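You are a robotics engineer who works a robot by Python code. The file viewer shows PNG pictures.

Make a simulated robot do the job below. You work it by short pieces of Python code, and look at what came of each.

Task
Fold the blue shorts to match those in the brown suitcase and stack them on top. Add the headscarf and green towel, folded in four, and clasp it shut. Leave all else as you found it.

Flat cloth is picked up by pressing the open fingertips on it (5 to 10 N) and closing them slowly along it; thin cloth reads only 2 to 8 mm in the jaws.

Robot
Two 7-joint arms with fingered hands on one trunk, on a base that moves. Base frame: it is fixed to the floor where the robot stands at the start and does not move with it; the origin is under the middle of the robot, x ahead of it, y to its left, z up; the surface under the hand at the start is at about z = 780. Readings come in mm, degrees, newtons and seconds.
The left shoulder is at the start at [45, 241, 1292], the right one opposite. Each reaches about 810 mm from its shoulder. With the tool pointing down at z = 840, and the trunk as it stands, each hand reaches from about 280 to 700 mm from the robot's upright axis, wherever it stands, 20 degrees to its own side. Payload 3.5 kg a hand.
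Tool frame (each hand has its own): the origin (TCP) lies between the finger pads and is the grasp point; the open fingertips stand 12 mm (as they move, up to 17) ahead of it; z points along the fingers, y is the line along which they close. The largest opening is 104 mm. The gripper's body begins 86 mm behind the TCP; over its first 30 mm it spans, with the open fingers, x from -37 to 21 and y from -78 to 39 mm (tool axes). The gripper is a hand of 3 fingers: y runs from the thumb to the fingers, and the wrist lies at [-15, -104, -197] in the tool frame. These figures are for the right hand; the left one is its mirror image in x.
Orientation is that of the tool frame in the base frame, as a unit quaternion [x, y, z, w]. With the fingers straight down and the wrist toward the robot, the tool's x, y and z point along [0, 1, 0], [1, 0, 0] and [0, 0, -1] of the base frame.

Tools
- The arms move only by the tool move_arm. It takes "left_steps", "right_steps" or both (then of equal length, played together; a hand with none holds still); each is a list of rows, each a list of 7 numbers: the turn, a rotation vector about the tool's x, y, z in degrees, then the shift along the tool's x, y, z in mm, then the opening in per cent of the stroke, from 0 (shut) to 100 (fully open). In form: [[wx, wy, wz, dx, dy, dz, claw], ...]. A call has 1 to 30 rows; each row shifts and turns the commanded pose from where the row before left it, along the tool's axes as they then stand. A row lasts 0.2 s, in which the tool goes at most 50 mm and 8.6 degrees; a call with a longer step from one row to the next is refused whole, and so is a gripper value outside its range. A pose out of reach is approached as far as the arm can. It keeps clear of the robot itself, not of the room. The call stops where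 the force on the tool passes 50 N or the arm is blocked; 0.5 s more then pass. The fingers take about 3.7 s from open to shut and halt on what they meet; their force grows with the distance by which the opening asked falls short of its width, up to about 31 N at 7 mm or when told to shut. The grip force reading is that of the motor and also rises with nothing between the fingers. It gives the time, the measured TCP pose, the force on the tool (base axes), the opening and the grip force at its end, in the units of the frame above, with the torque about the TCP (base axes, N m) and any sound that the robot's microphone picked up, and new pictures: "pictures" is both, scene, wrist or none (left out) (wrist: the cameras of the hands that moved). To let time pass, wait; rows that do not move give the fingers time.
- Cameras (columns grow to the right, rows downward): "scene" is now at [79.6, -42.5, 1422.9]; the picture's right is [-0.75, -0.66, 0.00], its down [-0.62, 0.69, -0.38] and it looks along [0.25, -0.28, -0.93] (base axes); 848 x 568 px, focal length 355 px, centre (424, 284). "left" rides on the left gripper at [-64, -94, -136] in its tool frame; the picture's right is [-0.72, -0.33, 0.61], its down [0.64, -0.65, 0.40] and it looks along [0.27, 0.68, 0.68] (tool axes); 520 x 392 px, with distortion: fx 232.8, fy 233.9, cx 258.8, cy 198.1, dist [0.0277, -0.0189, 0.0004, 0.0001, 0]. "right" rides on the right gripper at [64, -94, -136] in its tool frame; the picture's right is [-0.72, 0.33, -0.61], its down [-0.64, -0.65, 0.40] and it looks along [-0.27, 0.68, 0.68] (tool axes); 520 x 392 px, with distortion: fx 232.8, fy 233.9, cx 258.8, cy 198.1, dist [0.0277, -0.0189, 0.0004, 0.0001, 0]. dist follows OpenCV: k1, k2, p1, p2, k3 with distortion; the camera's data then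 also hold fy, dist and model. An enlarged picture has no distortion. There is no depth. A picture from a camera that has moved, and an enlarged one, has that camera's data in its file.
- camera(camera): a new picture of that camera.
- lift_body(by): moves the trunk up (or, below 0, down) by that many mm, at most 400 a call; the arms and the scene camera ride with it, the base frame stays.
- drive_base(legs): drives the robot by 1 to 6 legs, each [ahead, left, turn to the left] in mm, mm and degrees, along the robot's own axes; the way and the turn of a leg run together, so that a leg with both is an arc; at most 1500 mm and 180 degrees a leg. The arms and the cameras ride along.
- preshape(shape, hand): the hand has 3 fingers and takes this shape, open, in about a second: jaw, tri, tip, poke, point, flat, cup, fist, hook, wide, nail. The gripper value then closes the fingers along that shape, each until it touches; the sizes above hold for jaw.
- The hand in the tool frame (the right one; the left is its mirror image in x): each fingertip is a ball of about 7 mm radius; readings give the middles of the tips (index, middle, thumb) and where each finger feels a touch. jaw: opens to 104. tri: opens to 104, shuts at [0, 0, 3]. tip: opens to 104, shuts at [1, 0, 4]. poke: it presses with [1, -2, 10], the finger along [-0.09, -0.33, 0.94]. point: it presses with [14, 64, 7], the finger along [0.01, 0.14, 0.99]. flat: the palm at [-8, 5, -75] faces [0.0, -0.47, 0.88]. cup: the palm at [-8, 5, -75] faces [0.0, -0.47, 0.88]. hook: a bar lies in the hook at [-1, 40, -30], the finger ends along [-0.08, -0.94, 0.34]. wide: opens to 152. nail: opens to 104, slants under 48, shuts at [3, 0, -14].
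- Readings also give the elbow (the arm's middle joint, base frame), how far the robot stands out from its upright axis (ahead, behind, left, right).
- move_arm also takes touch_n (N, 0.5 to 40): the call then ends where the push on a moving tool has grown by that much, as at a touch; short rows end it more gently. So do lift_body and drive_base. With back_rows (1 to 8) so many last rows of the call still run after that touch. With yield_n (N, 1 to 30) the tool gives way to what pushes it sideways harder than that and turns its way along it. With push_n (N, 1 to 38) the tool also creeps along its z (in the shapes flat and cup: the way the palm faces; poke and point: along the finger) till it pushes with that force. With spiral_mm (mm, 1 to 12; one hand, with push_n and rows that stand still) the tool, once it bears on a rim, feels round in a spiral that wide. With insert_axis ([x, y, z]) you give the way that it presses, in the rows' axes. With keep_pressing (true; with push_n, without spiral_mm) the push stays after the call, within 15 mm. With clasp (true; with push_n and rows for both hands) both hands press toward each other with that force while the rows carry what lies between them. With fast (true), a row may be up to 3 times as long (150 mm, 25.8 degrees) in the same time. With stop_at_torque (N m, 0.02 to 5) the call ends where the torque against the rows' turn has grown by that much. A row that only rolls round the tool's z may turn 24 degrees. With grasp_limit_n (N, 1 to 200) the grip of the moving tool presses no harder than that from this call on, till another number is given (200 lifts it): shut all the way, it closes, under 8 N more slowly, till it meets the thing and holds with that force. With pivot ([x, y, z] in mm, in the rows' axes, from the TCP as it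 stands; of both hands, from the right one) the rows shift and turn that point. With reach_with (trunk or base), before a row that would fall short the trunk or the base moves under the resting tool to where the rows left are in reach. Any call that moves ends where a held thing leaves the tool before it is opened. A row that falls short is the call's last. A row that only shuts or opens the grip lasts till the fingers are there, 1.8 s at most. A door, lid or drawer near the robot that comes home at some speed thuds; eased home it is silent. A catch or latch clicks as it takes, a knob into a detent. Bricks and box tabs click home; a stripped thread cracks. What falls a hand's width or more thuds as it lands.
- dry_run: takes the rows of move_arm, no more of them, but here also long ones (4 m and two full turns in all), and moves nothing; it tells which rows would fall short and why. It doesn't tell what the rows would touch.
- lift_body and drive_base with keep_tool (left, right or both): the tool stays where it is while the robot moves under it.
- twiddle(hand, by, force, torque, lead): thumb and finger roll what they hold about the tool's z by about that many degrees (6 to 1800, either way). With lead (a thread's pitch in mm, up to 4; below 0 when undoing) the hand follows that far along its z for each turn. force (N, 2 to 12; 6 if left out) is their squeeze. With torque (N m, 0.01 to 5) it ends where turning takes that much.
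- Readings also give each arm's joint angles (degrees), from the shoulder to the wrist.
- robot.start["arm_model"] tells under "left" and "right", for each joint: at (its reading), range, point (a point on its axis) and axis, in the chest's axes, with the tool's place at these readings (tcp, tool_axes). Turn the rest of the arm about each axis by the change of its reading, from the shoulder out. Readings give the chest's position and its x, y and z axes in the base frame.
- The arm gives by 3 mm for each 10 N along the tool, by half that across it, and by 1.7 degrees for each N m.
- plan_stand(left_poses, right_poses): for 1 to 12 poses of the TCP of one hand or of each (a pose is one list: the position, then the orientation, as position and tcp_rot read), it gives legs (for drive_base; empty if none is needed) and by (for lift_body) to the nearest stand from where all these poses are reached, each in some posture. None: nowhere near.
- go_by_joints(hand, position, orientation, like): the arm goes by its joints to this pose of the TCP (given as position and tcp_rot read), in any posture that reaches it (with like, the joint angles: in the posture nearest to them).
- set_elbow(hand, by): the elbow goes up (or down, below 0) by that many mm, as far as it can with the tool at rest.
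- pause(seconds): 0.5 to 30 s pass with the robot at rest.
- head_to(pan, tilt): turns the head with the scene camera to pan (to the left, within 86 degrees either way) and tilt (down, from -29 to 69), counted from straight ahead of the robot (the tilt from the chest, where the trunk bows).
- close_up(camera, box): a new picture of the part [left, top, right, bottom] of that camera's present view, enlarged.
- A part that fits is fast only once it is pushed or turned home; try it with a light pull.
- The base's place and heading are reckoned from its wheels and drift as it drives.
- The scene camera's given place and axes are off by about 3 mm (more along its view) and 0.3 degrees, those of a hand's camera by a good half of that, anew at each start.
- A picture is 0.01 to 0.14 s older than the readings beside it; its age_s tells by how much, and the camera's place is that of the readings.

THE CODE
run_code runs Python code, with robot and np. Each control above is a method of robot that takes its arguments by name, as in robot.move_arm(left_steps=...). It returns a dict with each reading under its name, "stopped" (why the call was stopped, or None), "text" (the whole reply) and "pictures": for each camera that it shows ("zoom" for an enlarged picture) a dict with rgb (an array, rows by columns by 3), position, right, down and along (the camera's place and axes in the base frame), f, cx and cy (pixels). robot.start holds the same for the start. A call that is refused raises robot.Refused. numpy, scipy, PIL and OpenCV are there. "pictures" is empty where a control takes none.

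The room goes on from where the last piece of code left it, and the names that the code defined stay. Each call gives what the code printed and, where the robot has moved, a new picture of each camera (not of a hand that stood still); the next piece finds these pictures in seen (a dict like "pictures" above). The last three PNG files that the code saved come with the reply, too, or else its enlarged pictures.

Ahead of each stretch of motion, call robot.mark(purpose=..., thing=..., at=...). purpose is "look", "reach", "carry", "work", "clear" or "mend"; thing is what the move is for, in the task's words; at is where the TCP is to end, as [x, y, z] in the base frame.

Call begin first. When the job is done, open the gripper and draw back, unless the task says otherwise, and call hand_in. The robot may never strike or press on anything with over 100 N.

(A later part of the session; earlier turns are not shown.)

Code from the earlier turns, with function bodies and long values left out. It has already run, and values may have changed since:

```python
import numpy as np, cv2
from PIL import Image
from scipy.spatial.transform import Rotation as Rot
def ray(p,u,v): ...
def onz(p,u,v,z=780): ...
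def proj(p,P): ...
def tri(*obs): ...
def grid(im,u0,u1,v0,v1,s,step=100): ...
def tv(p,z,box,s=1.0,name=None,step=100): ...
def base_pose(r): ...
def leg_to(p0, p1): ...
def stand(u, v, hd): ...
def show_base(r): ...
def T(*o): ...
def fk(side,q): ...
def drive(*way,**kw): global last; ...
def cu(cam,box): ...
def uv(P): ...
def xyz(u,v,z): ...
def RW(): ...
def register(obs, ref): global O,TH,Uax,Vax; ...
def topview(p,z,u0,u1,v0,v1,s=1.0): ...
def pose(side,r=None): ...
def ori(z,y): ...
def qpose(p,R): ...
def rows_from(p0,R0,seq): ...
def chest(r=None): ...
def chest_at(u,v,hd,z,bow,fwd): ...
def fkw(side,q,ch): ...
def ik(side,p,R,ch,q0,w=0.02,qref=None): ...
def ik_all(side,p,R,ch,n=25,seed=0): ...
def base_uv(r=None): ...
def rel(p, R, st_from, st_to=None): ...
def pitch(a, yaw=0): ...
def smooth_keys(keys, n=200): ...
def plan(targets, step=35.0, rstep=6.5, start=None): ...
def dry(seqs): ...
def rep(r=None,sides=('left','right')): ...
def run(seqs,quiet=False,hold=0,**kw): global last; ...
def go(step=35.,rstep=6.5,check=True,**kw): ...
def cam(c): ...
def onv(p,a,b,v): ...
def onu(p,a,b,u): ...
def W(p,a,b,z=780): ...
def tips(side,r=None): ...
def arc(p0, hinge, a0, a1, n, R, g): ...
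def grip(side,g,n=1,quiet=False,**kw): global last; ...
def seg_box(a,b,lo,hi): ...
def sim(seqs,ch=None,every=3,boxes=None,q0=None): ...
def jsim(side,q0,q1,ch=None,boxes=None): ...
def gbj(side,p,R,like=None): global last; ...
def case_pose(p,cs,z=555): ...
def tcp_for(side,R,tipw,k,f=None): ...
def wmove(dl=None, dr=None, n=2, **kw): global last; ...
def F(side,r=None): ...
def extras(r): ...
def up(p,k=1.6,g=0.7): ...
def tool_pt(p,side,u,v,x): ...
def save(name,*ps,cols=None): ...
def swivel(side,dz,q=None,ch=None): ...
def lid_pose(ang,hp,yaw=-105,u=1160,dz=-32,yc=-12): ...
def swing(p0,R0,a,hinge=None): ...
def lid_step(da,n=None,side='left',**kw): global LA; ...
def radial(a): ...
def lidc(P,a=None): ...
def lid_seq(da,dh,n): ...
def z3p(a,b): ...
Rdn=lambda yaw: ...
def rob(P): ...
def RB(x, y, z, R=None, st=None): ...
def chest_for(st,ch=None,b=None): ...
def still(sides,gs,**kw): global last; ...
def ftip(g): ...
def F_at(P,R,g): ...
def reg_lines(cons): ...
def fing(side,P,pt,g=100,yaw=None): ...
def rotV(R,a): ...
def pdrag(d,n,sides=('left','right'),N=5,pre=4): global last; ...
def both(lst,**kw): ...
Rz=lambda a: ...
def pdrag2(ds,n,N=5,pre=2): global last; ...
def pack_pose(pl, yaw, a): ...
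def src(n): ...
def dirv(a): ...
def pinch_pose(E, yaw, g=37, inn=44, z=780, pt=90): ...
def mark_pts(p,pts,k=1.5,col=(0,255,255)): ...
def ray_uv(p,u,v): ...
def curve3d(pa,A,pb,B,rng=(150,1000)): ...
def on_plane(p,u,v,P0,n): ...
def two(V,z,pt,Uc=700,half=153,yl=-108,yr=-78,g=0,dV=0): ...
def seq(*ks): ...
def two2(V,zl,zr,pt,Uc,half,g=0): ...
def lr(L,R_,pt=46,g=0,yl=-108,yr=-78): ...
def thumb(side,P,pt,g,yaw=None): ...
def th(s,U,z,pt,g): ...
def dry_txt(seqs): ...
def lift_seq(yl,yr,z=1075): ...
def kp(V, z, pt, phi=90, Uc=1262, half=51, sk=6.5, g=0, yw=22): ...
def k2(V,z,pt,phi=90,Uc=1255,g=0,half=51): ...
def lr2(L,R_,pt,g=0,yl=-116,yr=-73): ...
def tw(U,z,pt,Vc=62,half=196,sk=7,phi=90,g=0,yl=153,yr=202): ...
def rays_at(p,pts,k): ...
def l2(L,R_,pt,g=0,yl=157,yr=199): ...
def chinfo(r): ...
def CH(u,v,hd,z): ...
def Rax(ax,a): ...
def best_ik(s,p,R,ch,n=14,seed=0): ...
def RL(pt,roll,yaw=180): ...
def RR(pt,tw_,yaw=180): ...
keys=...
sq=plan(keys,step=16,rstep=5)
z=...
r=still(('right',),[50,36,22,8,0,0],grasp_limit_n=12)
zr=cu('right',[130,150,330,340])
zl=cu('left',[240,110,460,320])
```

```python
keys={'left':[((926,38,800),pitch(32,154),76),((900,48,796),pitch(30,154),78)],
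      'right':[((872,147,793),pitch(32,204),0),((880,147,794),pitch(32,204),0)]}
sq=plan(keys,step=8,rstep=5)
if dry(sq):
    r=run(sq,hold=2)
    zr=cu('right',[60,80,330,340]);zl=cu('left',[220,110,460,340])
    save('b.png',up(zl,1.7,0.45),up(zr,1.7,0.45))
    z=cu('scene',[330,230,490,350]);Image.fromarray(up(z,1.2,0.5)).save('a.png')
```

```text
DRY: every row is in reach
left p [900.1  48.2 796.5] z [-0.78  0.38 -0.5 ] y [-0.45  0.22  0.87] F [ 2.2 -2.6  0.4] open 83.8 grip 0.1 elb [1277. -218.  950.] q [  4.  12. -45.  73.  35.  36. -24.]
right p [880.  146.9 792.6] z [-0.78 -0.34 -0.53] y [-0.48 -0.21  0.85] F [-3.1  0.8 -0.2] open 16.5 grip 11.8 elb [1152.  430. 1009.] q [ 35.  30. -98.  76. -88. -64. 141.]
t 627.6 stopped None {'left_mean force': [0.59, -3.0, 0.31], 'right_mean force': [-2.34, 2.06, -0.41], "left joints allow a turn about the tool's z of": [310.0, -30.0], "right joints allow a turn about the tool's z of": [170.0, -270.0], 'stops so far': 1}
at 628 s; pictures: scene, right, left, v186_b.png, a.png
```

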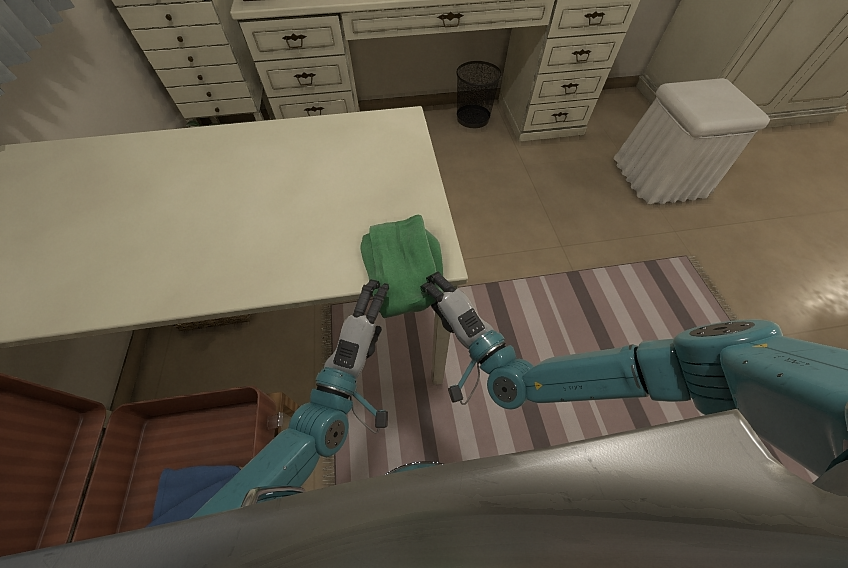

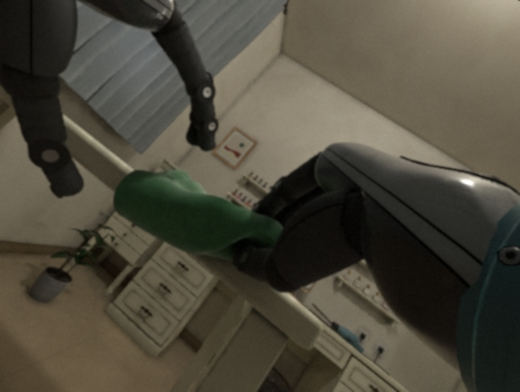

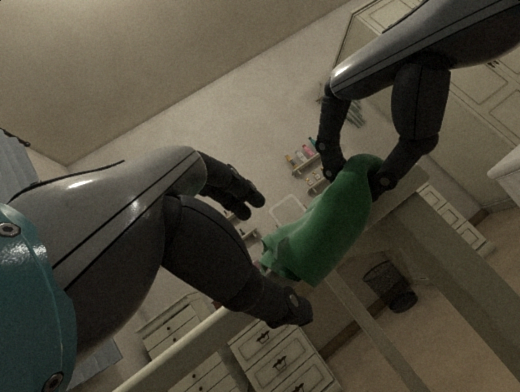

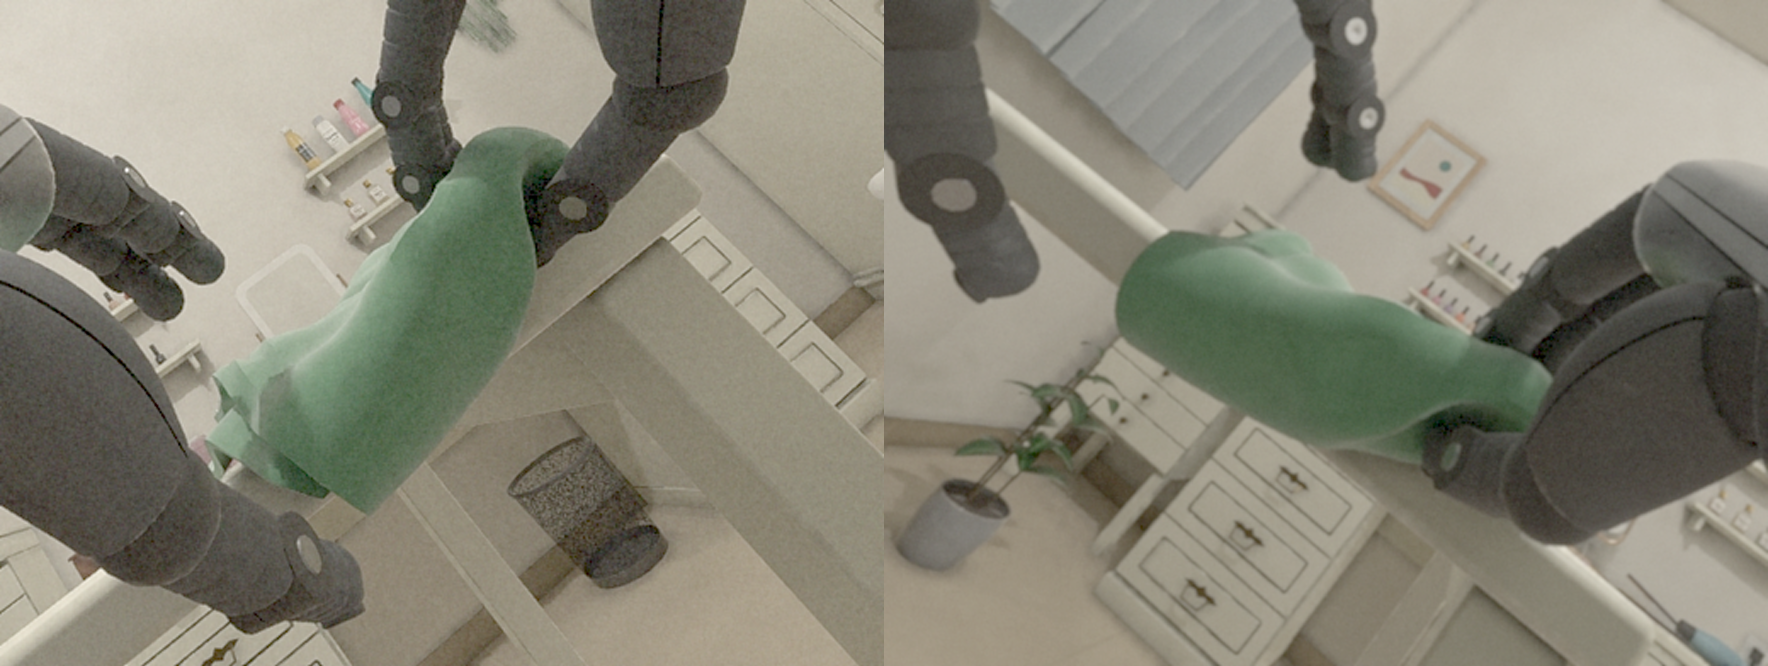

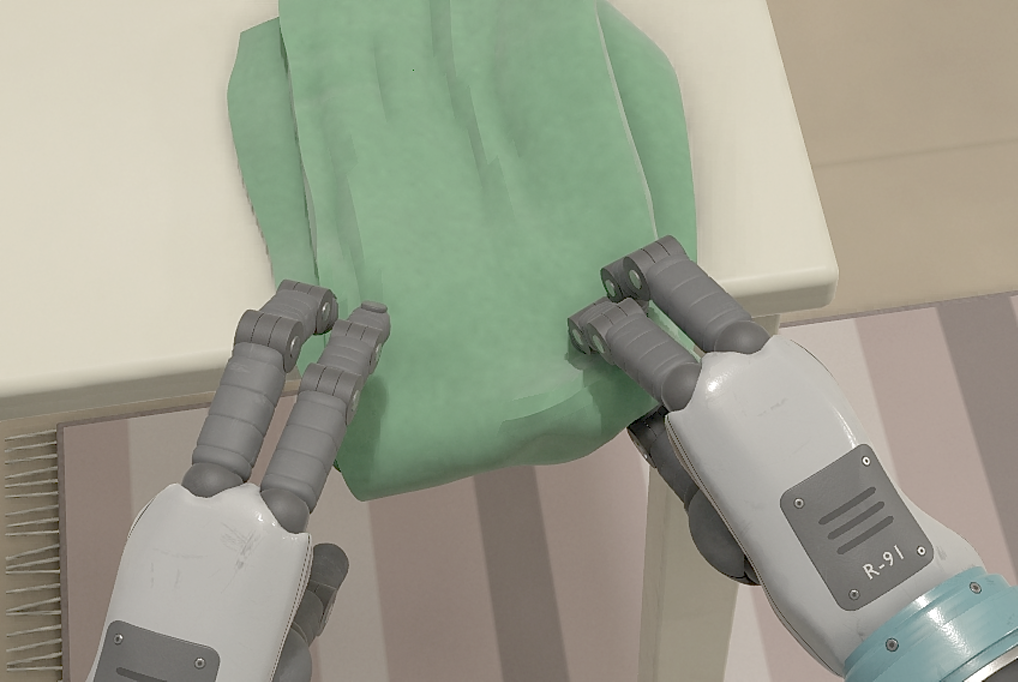

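```python
print('outer tip',T((zl,367/1.7,512/1.7),(z,360/1.2,500/1.2)))
print('inner tip',on_plane(zl,325/1.7,493/1.7,[0,48,0],np.array([0,1.,0])),on_plane(zl,325/1.7,493/1.7,[0,42,0],np.array([0,1.,0])))
print(tips('left'),tips('right'))
```

```text
outer tip (array([894.6,  52.8, 753.7]), [4.2, 4.2])
inner tip [926.9  48.  766.2] [983.9  42.  772.5]
[[879.2  65.1 835.8]
 [871.1  50.2 835.1]
 [919.8  39.7 752.2]] [[874.1 136.9 801.7]
 [865.9 152.1 803.4]
 [884.4 147.4 782.7]]
at 628 s; pictures: none, as the robot has not moved
```

```python
r=go(left=[((898,52,779),pitch(22,154),78),((860,68,778),pitch(20,154),78)],step=12,rstep=4)
r=go(left=[((860,68,785),pitch(20,154),50),((861,68,791),pitch(20,154),30)],step=2.5,rstep=4,grasp_limit_n=12)
r=still(('left',),[15,0,0]);rep(r);print(tips('left'))
zr=cu('right',[60,80,330,340]);zl=cu('left',[200,110,460,340])
save('b.png',up(zl,1.7,0.45),up(zr,1.7,0.45))
z=cu('scene',[330,200,490,330]);Image.fromarray(up(z,1.2,0.5)).save('a.png')
```

```text
DRY: every row is in reach
left p [861.1  68.5 777.7] z [-0.84  0.41 -0.34] y [-0.31  0.15  0.94] F [ 2.  -2.5  0.3] open 83.8 grip 0.1 elb [1197. -148.  963.] q [ 20.  -1. -50.  34.  29.  63. -10.]
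t 629.9 stopped None {"left joints allow a turn about the tool's z of": [320.0, -20.0], 'stops so far': 1}
DRY: every row is in reach
left p [860.6  66.8 790.7] z [-0.85  0.41 -0.34] y [-0.31  0.15  0.94] F [ 2.1 -1.9 -0.1] open 34.5 grip 10.6 elb [1209. -166.  958.] q [ 17.   2. -50.  44.  29.  58. -13.]
t 631.6 stopped None {"left joints allow a turn about the tool's z of": [320.0, -20.0], 'stops so far': 1}
left p [860.5  67.3 791.2] z [-0.85  0.41 -0.34] y [-0.3   0.15  0.94] F [ 2.  -1.6 -0.1] open 20.3 grip 11.8 elb [1209. -165.  958.] q [ 18.   2. -50.  44.  29.  58. -13.]
right p [879.9 146.7 792.7] z [-0.78 -0.34 -0.53] y [-0.48 -0.21  0.85] F [-2.6  0.1 -0.2] open 12.8 grip 12.2 elb [1152.  430. 1009.] q [ 36.  30. -98.  76. -88. -64. 141.]
t 632.8 stopped None {'left_mean force': [0.89, -2.41, 0.02], 'right_mean force': [-2.28, 1.23, -0.28], "left joints allow a turn about the tool's z of": [320.0, -20.0], 'stops so far': 1}
[[855.8  77.6 805.3]
 [848.2  61.5 805.5]
 [862.6  66.1 779.1]]
at 633 s; pictures: scene, right, left, v187_b.png, a.png
```

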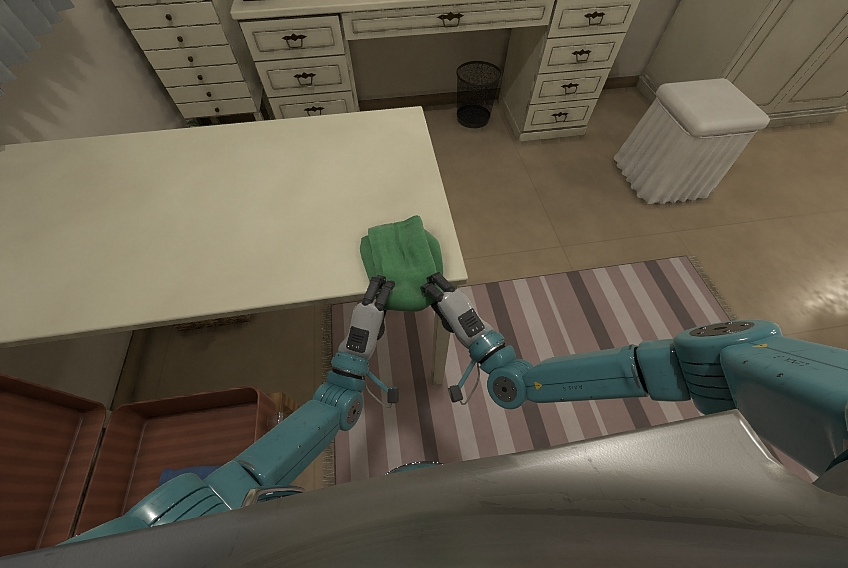

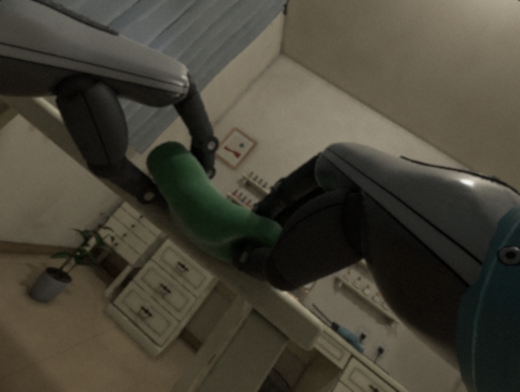

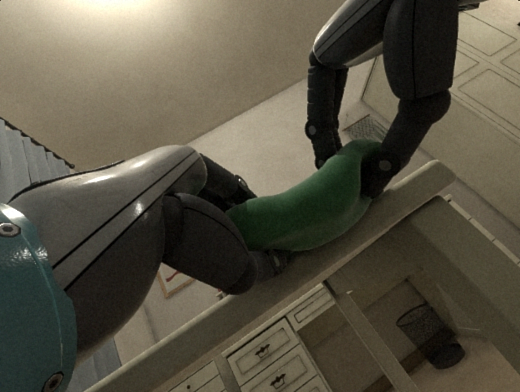

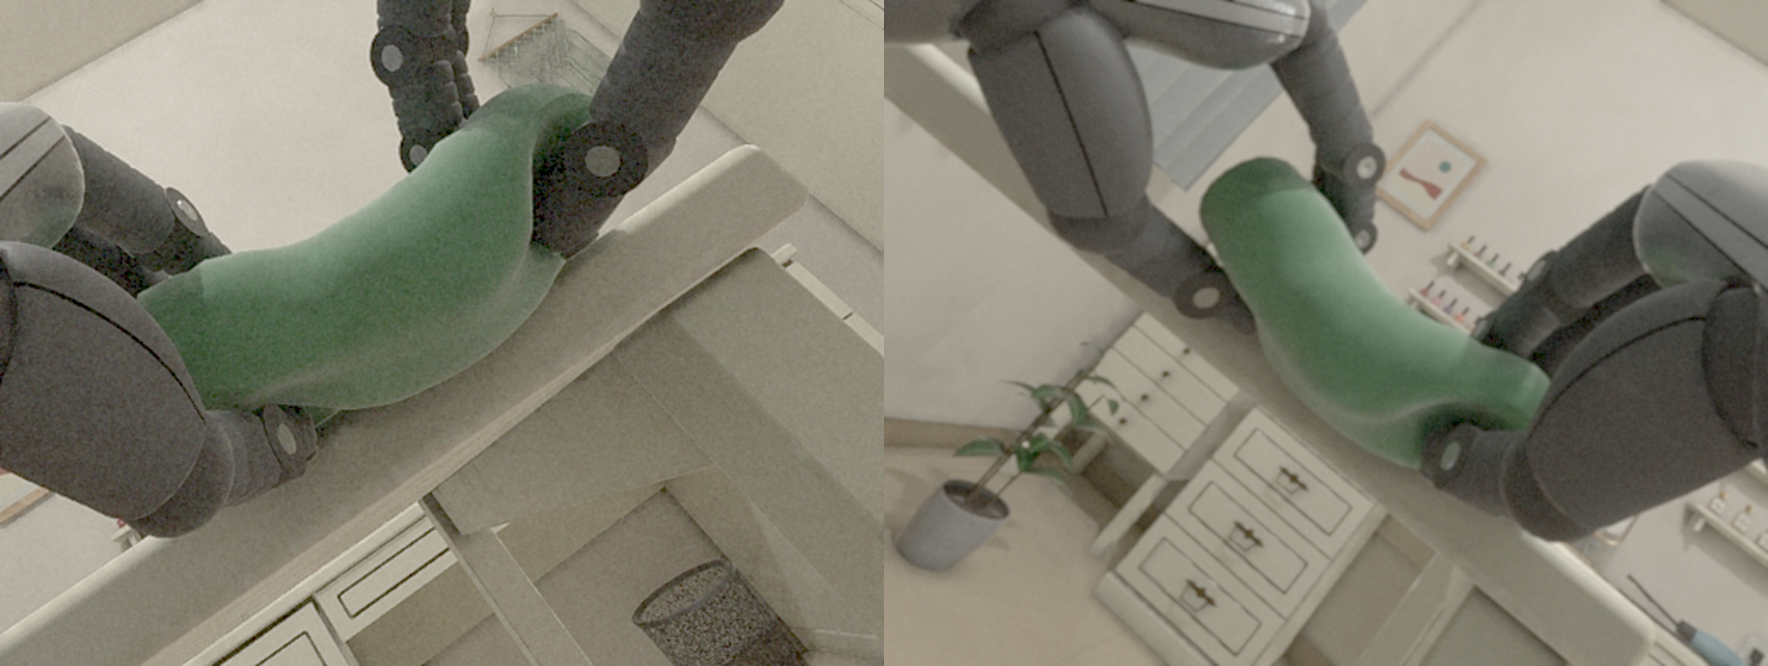

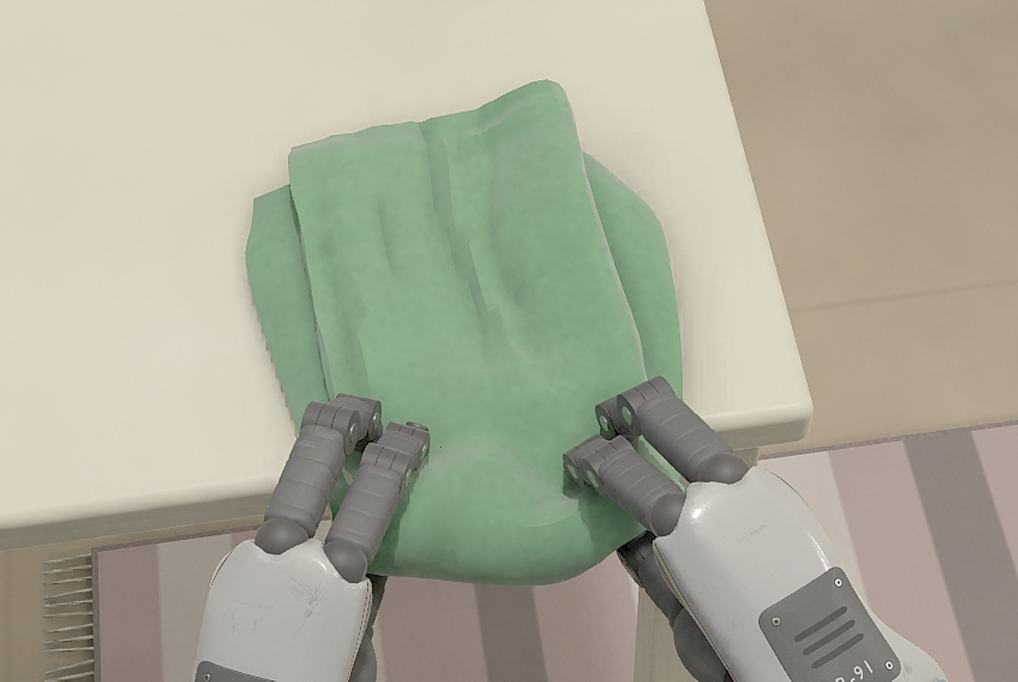

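```python
robot.mark(purpose='carry',thing='green towel',at=list(xyz(800,107,1030)))
PL0,RL0=pose('left');PR0,RR0=pose('right');C0=(PL0+PR0)/2
RL0=pitch(20,154);RR0=pitch(32,204)
def RV(a): return Rot.from_euler('y',-a,degrees=True).as_matrix()
print((RV(45)@pitch(25,180))[:,2].round(2))
def pair(C,a,ap=None,eq=1.,spread=0):
    ap=a if ap is None else ap
    return {'left':(np.array(C,float)+RV(ap)@(PL0-C0)-[0,spread/2,0],RV(a+6*eq)@RL0,0),'right':(np.array(C,float)+RV(ap)@(PR0-C0)+[0,spread/2,0],RV(a-6*eq)@RR0,0)}
ks=[pair((868,107,830),8,15,.5),pair((848,107,890),20,45,1,2),pair((815,107,960),33,75,1,3),pair((800,107,1035),42,90,1,3)]
sq=plan(seq(*ks),step=16,rstep=4)
qe=sim(sq,every=3);dry(sq)
```

```text
[-0.3  0.  -0.9]
left 0 q [ 14.   5. -47.  57.  32.  47. -16.] err 0.0 elbow [1228. -185.  953.] clear 163
left 3 q [  5.   6. -36.  82.  38.  18. -26.] err 0.0 elbow [1269. -192.  948.] clear 177
left 6 q [ -1.  -7. -18.  97.  32. -12. -30.] err 0.0 elbow [1295. -129.  950.] clear 203
left 9 q [  2. -19. -10. 104.  19. -34. -24.] err 0.0 elbow [1278.  -76.  964.] clear 237
left 12 q [ 10. -22.  -9. 108.   9. -51. -13.] err 0.0 elbow [1241.  -60.  974.] clear 280
left 15 q [ 18. -22. -10. 111.   3. -66.  -3.] err 0.0 elbow [1199.  -60.  985.] clear 332
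left 16 q [ 22. -22. -10. 111.   2. -70.  -1.] err 0.0 elbow [1184.  -60.  991.] clear 349
left min clear 163 max err 0.0 min margin 1 q end [ 22. -22. -10. 111.   2. -70.  -1.] elbow [1184.  -60.  991.]
right 0 q [ 37.  33. -97.  83. -85. -62. 138.] err 0.0 elbow [1150.  443. 1018.] clear 190
right 3 q [ 41.  40. -95.  98. -72. -55. 126.] err 0.0 elbow [1143.  474. 1044.] clear 204
right 6 q [ 48.  44. -93. 109. -53. -51. 115.] err 0.0 elbow [1128.  493. 1074.] clear 228
right 9 q [ 59.  46. -93. 115. -30. -48. 105.] err 0.0 elbow [1103.  502. 1112.] clear 261
right 12 q [ 71.  47. -94. 118.  -6. -47.  98.] err 0.0 elbow [1081.  505. 1156.] clear 305
right 15 q [ 83.  47. -95. 118.  14. -47.  91.] err 0.0 elbow [1067.  506. 1199.] clear 356
right 16 q [ 87.  47. -95. 118.  21. -47.  88.] err 0.0 elbow [1063.  505. 1213.] clear 373
right min clear 190 max err 0.0 min margin 26 q end [ 87.  47. -95. 118.  21. -47.  88.] elbow [1063.  505. 1213.]
DRY: every row is in reach
at 633 s; pictures: scene
```

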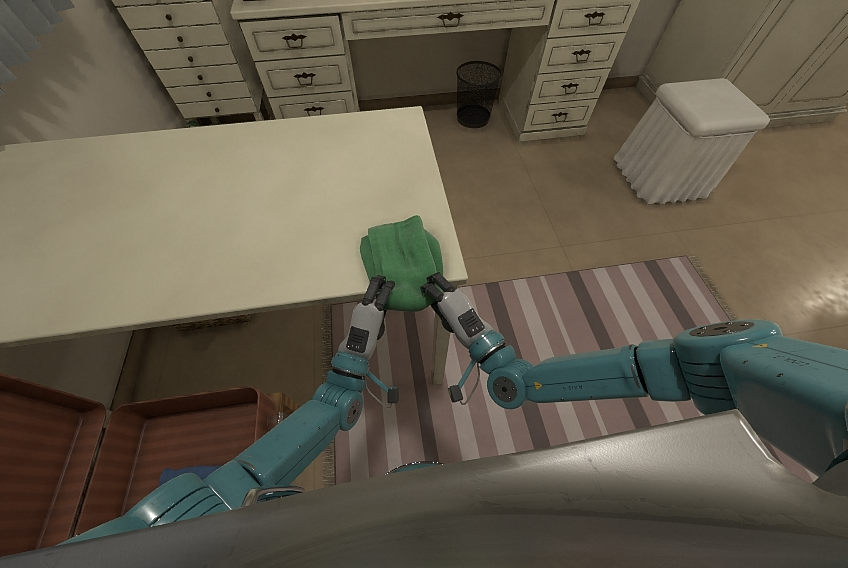

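```python
r=run(sq,hold=2)
ps=cam('scene');pl=cam('left');pr=cam('right')
save('b.png',up(pl,1.7,0.45),up(pr,1.7,0.45))
z=cu('scene',[300,120,540,310]);Image.fromarray(up(z,1.3,0.5)).save('a.png')
```

```text
left p [ 800.9   66.1 1024.9] z [-0.31  0.41 -0.86] y [-0.91  0.15  0.4 ] F [ 0.4 -0.2 -0.7] open 11.6 grip 12.1 elb [1126. -203.  996.] q [ 34.   8. -34. 111.  10. -67.  37.]
right p [ 799.3  148.6 1045.4] z [-0.31 -0.35 -0.88] y [-0.89 -0.22  0.4 ] F [-0.5 -0.5 -2.3] open 10.7 grip 11.9 elb [1065.  506. 1211.] q [ 86.  48. -94. 118.  22. -46.  87.]
t 637.3 stopped None {'left_mean force': [0.66, -0.67, -0.76], 'right_mean force': [-0.39, -0.55, -1.93], "left joints allow a turn about the tool's z of": [210.0, -40.0], "right joints allow a turn about the tool's z of": [120.0, -340.0], 'stops so far': 1}
at 639 s; pictures: scene, right, left, v188_b.png, a.png
```

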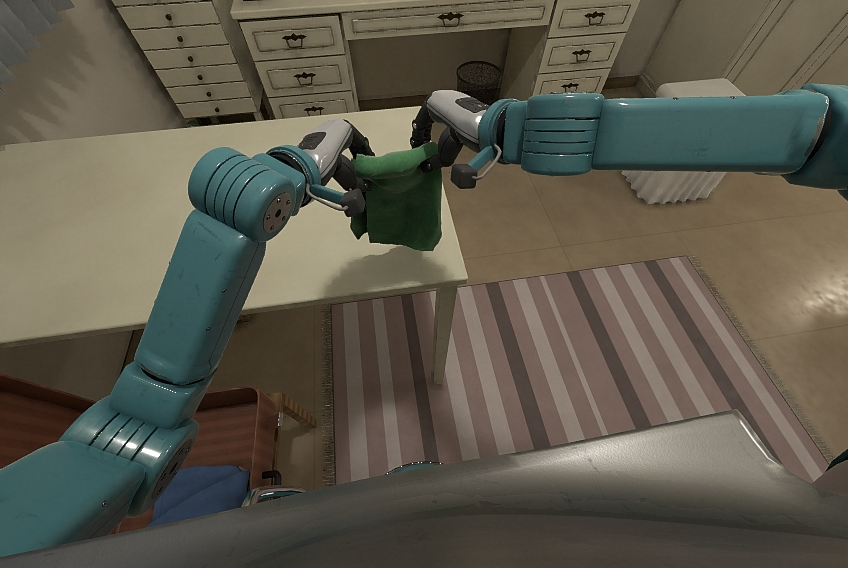

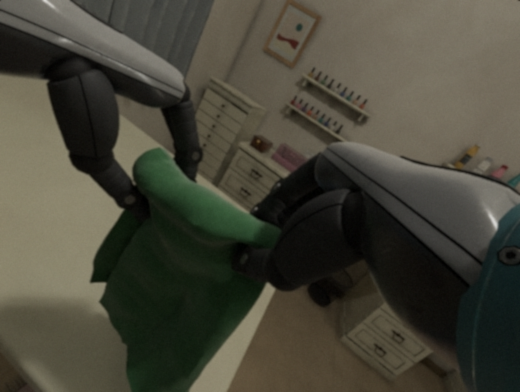

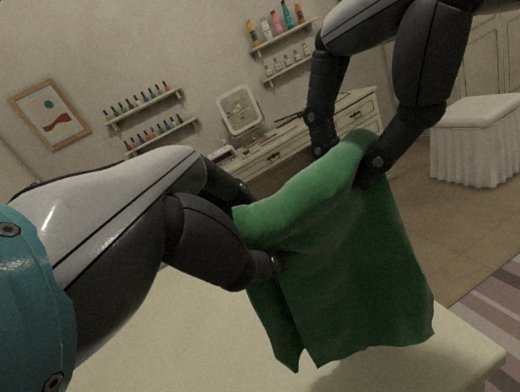

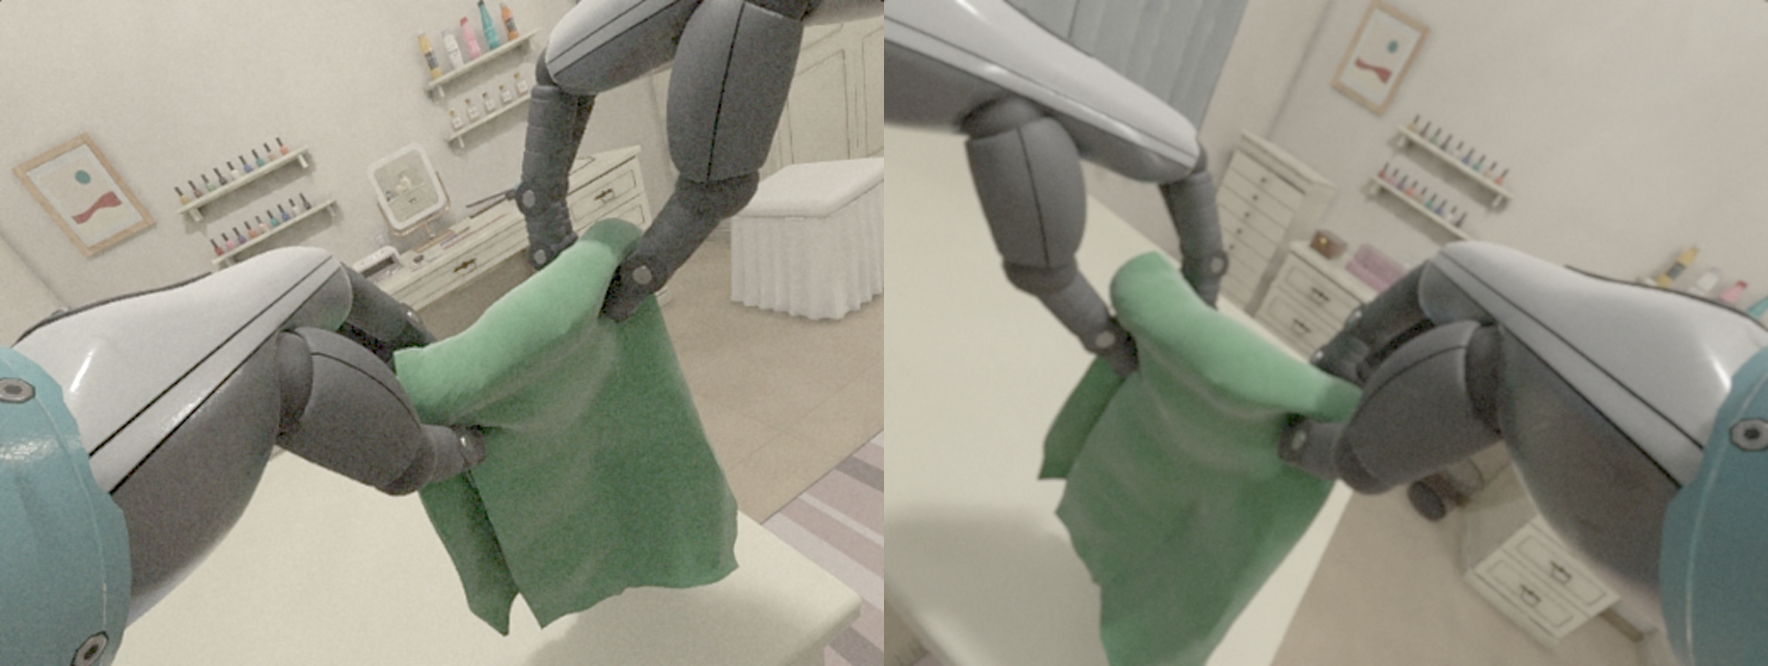

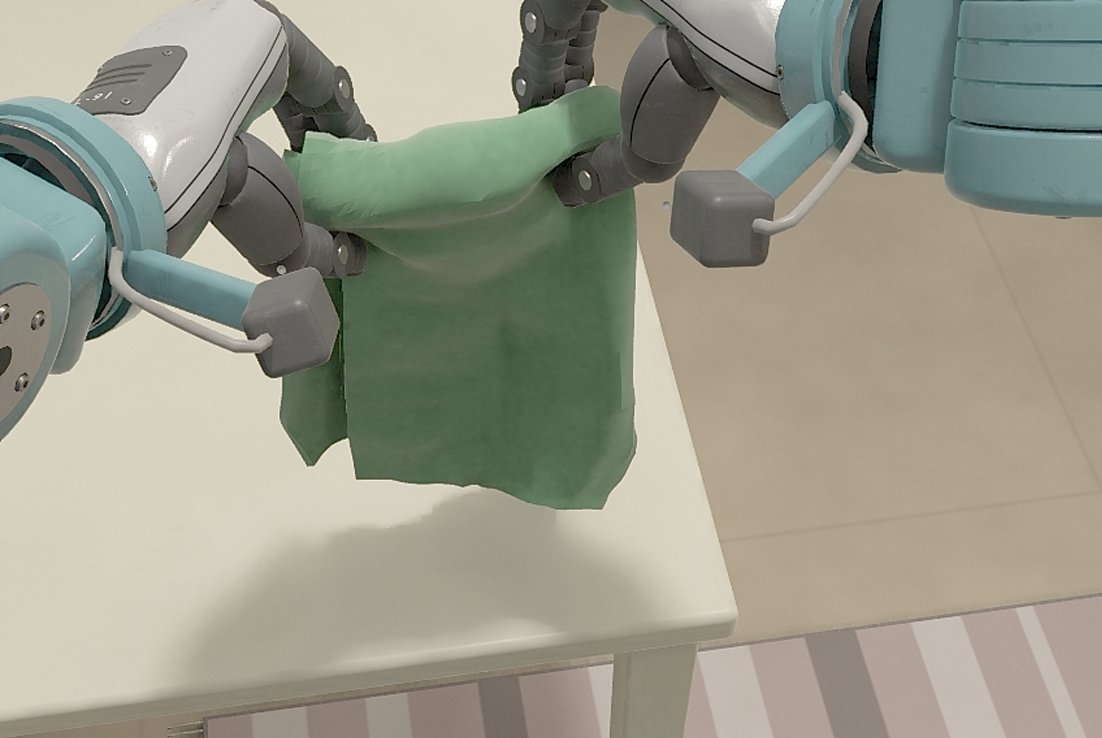

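```python
zl=cu('left',[230,250,460,392]);zr=cu('right',[60,190,250,392])
save('b.png',up(zl,1.7,0.4),up(zr,1.7,0.4))
print('near outer hem corner',T((z,357/1.3,478/1.3),(pl,541/1.7,627/1.7),(pr,(1057-884)/1.7,513/1.7)))
print('far inner corner',T((z,311/1.3,465/1.3),(pl,505/1.7,634/1.7),(pr,(1040-884)/1.7,478/1.7)))
print('near fold corner',T((z,603/1.3,508/1.3),(pl,736/1.7,567/1.7)))
print('ridge hem',T((z,306/1.3,133/1.3),(pl,396/1.7,352/1.7),(pr,(1155-884)/1.7,253/1.7)))
```

```text
near outer hem corner (array([795.9,  48. , 867.8]), [4.4, 3.5, 1.9])
far inner corner (array([796.1,  28.1, 882.5]), [4.0, 3.7, 1.2])
near fold corner (array([835.1, 156.2, 873.1]), [1.7, 1.7])
ridge hem (array([ 801.8,   53.8, 1067.5]), [4.2, 3.6, 2.0])
at 639 s; pictures: v189_b.png
```

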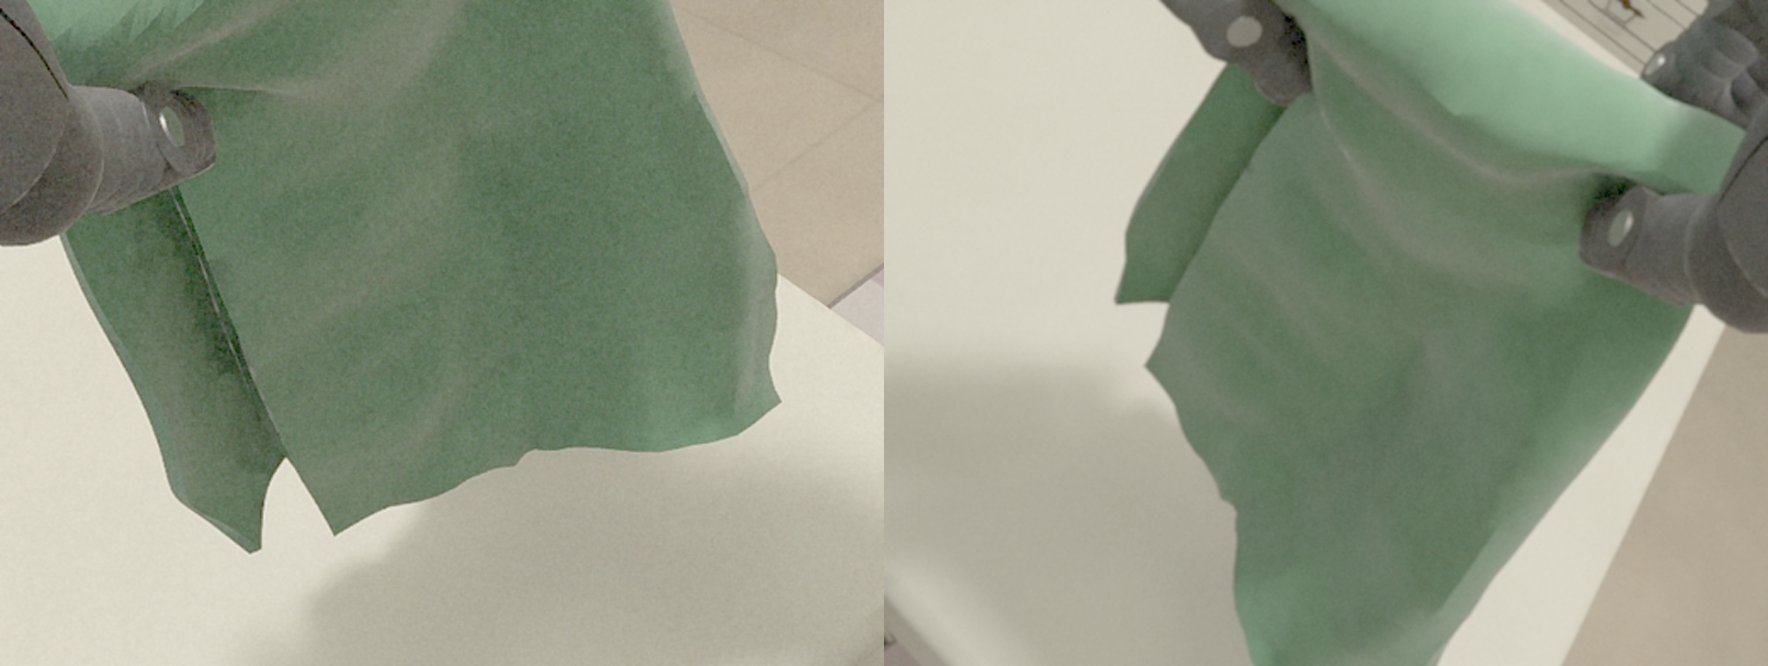

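```python
RZ90=Rot.from_euler('z',90,degrees=True).as_matrix()
def pc(U,V,zz,a,ap=90,g=0,spread=3):
    d=pair((0,0,0),a,ap,1,spread)
    return {s:(np.array([U,V,zz],float)+RZ90@d[s][0],RZ90@d[s][1],g) for s in d}
stK=(1325,55,-90)
ks=[pc(1262,-400,700,48),pc(1262,-350,625,52),pc(1262,-400,590,58,100),pc(1262,-470,535,66,115),pc(1262,-532,478,76,135)]
for zc in(1020,990):
    chK=CH(*stK,zc);print('chest',zc)
    sq_={s:[k[s] for k in ks] for s in('left','right')}
    sim(sq_,ch=chK,every=1,q0={'left':[34,8,-34,111,10,-67,37],'right':[45,10,-40,111,10,-67,45]})
print(ks[-1]['left'][1][:,2].round(2),ks[-1]['left'][0],ks[-1]['right'][0])
```

```text
chest 1020
left 0 q [ 14.  10. -43. 130. -12. -64.  41.] err 0.0 elbow [1597.  -84.  712.] clear 548
left 1 q [  4.  13. -45. 124. -17. -52.  46.] err 0.0 elbow [1613.  -29.  720.] clear 548
left 2 q [ 14.  11. -42. 112.  -5. -52.  45.] err 0.0 elbow [1606.  -84.  713.] clear 548
left 3 q [ 29.   8. -40.  89.  10. -48.  40.] err 0.0 elbow [1587. -158.  720.] clear 548
left 4 q [ 45.  -1. -38.  54.  28. -42.  27.] err 0.0 elbow [1544. -239.  752.] clear 548
left min clear 548 max err 0.0 min margin 14 q end [ 45.  -1. -38.  54.  28. -42.  27.] elbow [1544. -239.  752.]
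right 0 q [ 16.  38. -32. 143.   8. -61.  46.] err 0.0 elbow [909. -98. 766.] clear 66
right 1 q [  2.  39. -34. 137.  -2. -49.  48.] err 0.0 elbow [909. -38. 771.] clear 66
right 2 q [ 15.  36. -37. 124.  12. -50.  44.] err 0.0 elbow [920. -94. 759.] clear 77
right 3 q [ 31.  30. -40.  99.  29. -47.  34.] err 0.0 elbow [ 952. -166.  753.] clear 109
right 4 q [ 46.  17. -41.  63.  47. -45.  15.] err 0.0 elbow [1014. -242.  763.] clear 171
right min clear 66 max err 0.0 min margin 1 q end [ 46.  17. -41.  63.  47. -45.  15.] elbow [1014. -242.  763.]
chest 990
left 0 q [ 18.   8. -45. 136. -13. -71.  40.] err 0.0 elbow [1589. -101.  681.] clear 548
left 1 q [  6.  13. -47. 131. -19. -58.  46.] err 0.0 elbow [1615.  -41.  690.] clear 548
left 2 q [ 16.  12. -43. 120.  -6. -59.  45.] err 0.0 elbow [1608.  -93.  683.] clear 548
left 3 q [ 29.   9. -40.  98.   9. -55.  41.] err 0.0 elbow [1592. -161.  687.] clear 548
left 4 q [ 43.   2. -37.  68.  24. -50.  32.] err 0.0 elbow [1559. -234.  711.] clear 548
left min clear 548 max err 0.0 min margin 8 q end [ 43.   2. -37.  68.  24. -50.  32.] elbow [1559. -234.  711.]
right 0 q [ 44.  55. -57. 143.   8. -58.  71.] err 25.8 elbow [ 852. -189.  810.] clear 32
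right 1 q [ 33.  56. -67. 143. -14. -57.  81.] err 5.2 elbow [ 848. -149.  800.] clear 21
right 2 q [ 43.  53. -67. 131.   3. -52.  76.] err 0.0 elbow [ 861. -185.  797.] clear 24
right 3 q [ 54.  44. -71. 107.  24. -42.  66.] err 0.0 elbow [ 893. -236.  791.] clear 51
right 4 q [ 63.  31. -72.  75.  54. -36.  40.] err 0.0 elbow [ 953. -287.  783.] clear 111
right min clear 21 max err 25.8 min margin 1 q end [ 63.  31. -72.  75.  54. -36.  40.] elbow [ 953. -287.  783.]
[-0.4  0.2 -0.9] [1303.2 -524.6  471.7] [1220.8 -539.4  484.3]
at 639 s; pictures: none, as the robot has not moved
```

```python
for st_,zc in(((1375,65,-90),1020),((1400,60,-95),1020),((1375,60,-90),1040),((1360,70,-85),1020)):
    chK=CH(*st_,zc);print('==',st_,zc)
    sq_={s:[k[s] for k in ks] for s in('left','right')}
    sim(sq_,ch=chK,every=0,q0={'left':[34,8,-34,111,10,-67,37],'right':[45,10,-40,111,10,-67,45]})
    sim({'right':sq_['right']},ch=chK,every=0,q0={'right':[86,48,-94,118,22,-46,87]})
```

```text
== (1375, 65, -90) 1020
left min clear 548 max err 0.0 min margin 13 q end [ 51. -10. -38.  39.  25. -36.  27.] elbow [1547. -252.  776.]
right min clear 79 max err 0.0 min margin 3 q end [ 47.  20. -37.  60.  54. -46.   5.] elbow [1046. -233.  769.]
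right min clear 123 max err 0.1 min margin 3 q end [ 68.  30. -88.  60.  81. -24.  20.] elbow [1006. -286.  835.]
== (1400, 60, -95) 1020
left min clear 548 max err 0.0 min margin 18 q end [ 47.  -5. -38.  48.  21. -39.  35.] elbow [1567. -257.  760.]
right min clear 89 max err 0.0 min margin 6 q end [ 52.  16. -41.  53.  58. -46.  -1.] elbow [1065. -232.  778.]
right min clear 125 max err 0.1 min margin 6 q end [ 67.  24. -81.  53.  85. -29.   8.] elbow [1031. -266.  824.]
== (1375, 60, -90) 1040
left min clear 548 max err 0.1 min margin 7 q end [ 56. -16. -33.  19.  32. -26.  15.] elbow [1520. -269.  824.]
right min clear 87 max err 0.0 min margin 6 q end [ 48.  18. -39.  51.  58. -42.  -1.] elbow [1059. -239.  793.]
right min clear 133 max err 0.1 min margin 6 q end [ 61.  26. -77.  51.  83. -27.   9.] elbow [1028. -274.  834.]
== (1360, 70, -85) 1020
left min clear 548 max err 0.5 min margin 3 q end [ 61. -20. -31.  14.  33. -27.  10.] elbow [1511. -264.  824.]
right min clear 78 max err 3.1 min margin 1 q end [ 42.  24. -31.  65.  52. -47.   8.] elbow [1037. -233.  763.]
right min clear 131 max err 3.0 min margin 1 q end [ 73.  36. -99.  65.  80. -17.  33.] elbow [ 995. -312.  857.]
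at 639 s; pictures: none, as the robot has not moved
```

```python
stK=(1390,58,-95)
robot.mark(purpose='carry',thing='green towel',at=list(xyz(1262,-532,478)))
r=drive(stK);rep(r)
ps=cam('scene');save('s.png',up(ps,1.5))
tv(ps,499,(800,1600,-800,-100),1.4,'tv.png',step=100)
```

```text
base uv [1386.4   61.3] hd -94.0 stopped None
left p [1349.4 -481.  1024.8] z [-0.43 -0.28 -0.86] y [-0.22 -0.89  0.4 ] F [ 0.5  0.5 -0.4] open 11.3 grip 11.1 elb [1642. -177.  996.] q [ 34.   8. -34. 111.  10. -67.  37.]
right p [1267.1 -475.7 1045.2] z [ 0.32 -0.34 -0.88] y [ 0.15 -0.9   0.4 ] F [ 0.3 -0.8 -1.7] open 10.7 grip 11.9 elb [ 930. -185. 1211.] q [ 86.  48. -94. 118.  22. -46.  87.]
t 643.0 stopped None {'stops so far': 1}
at 643 s; pictures: scene, right, left, v190_s.png, tv.png
```

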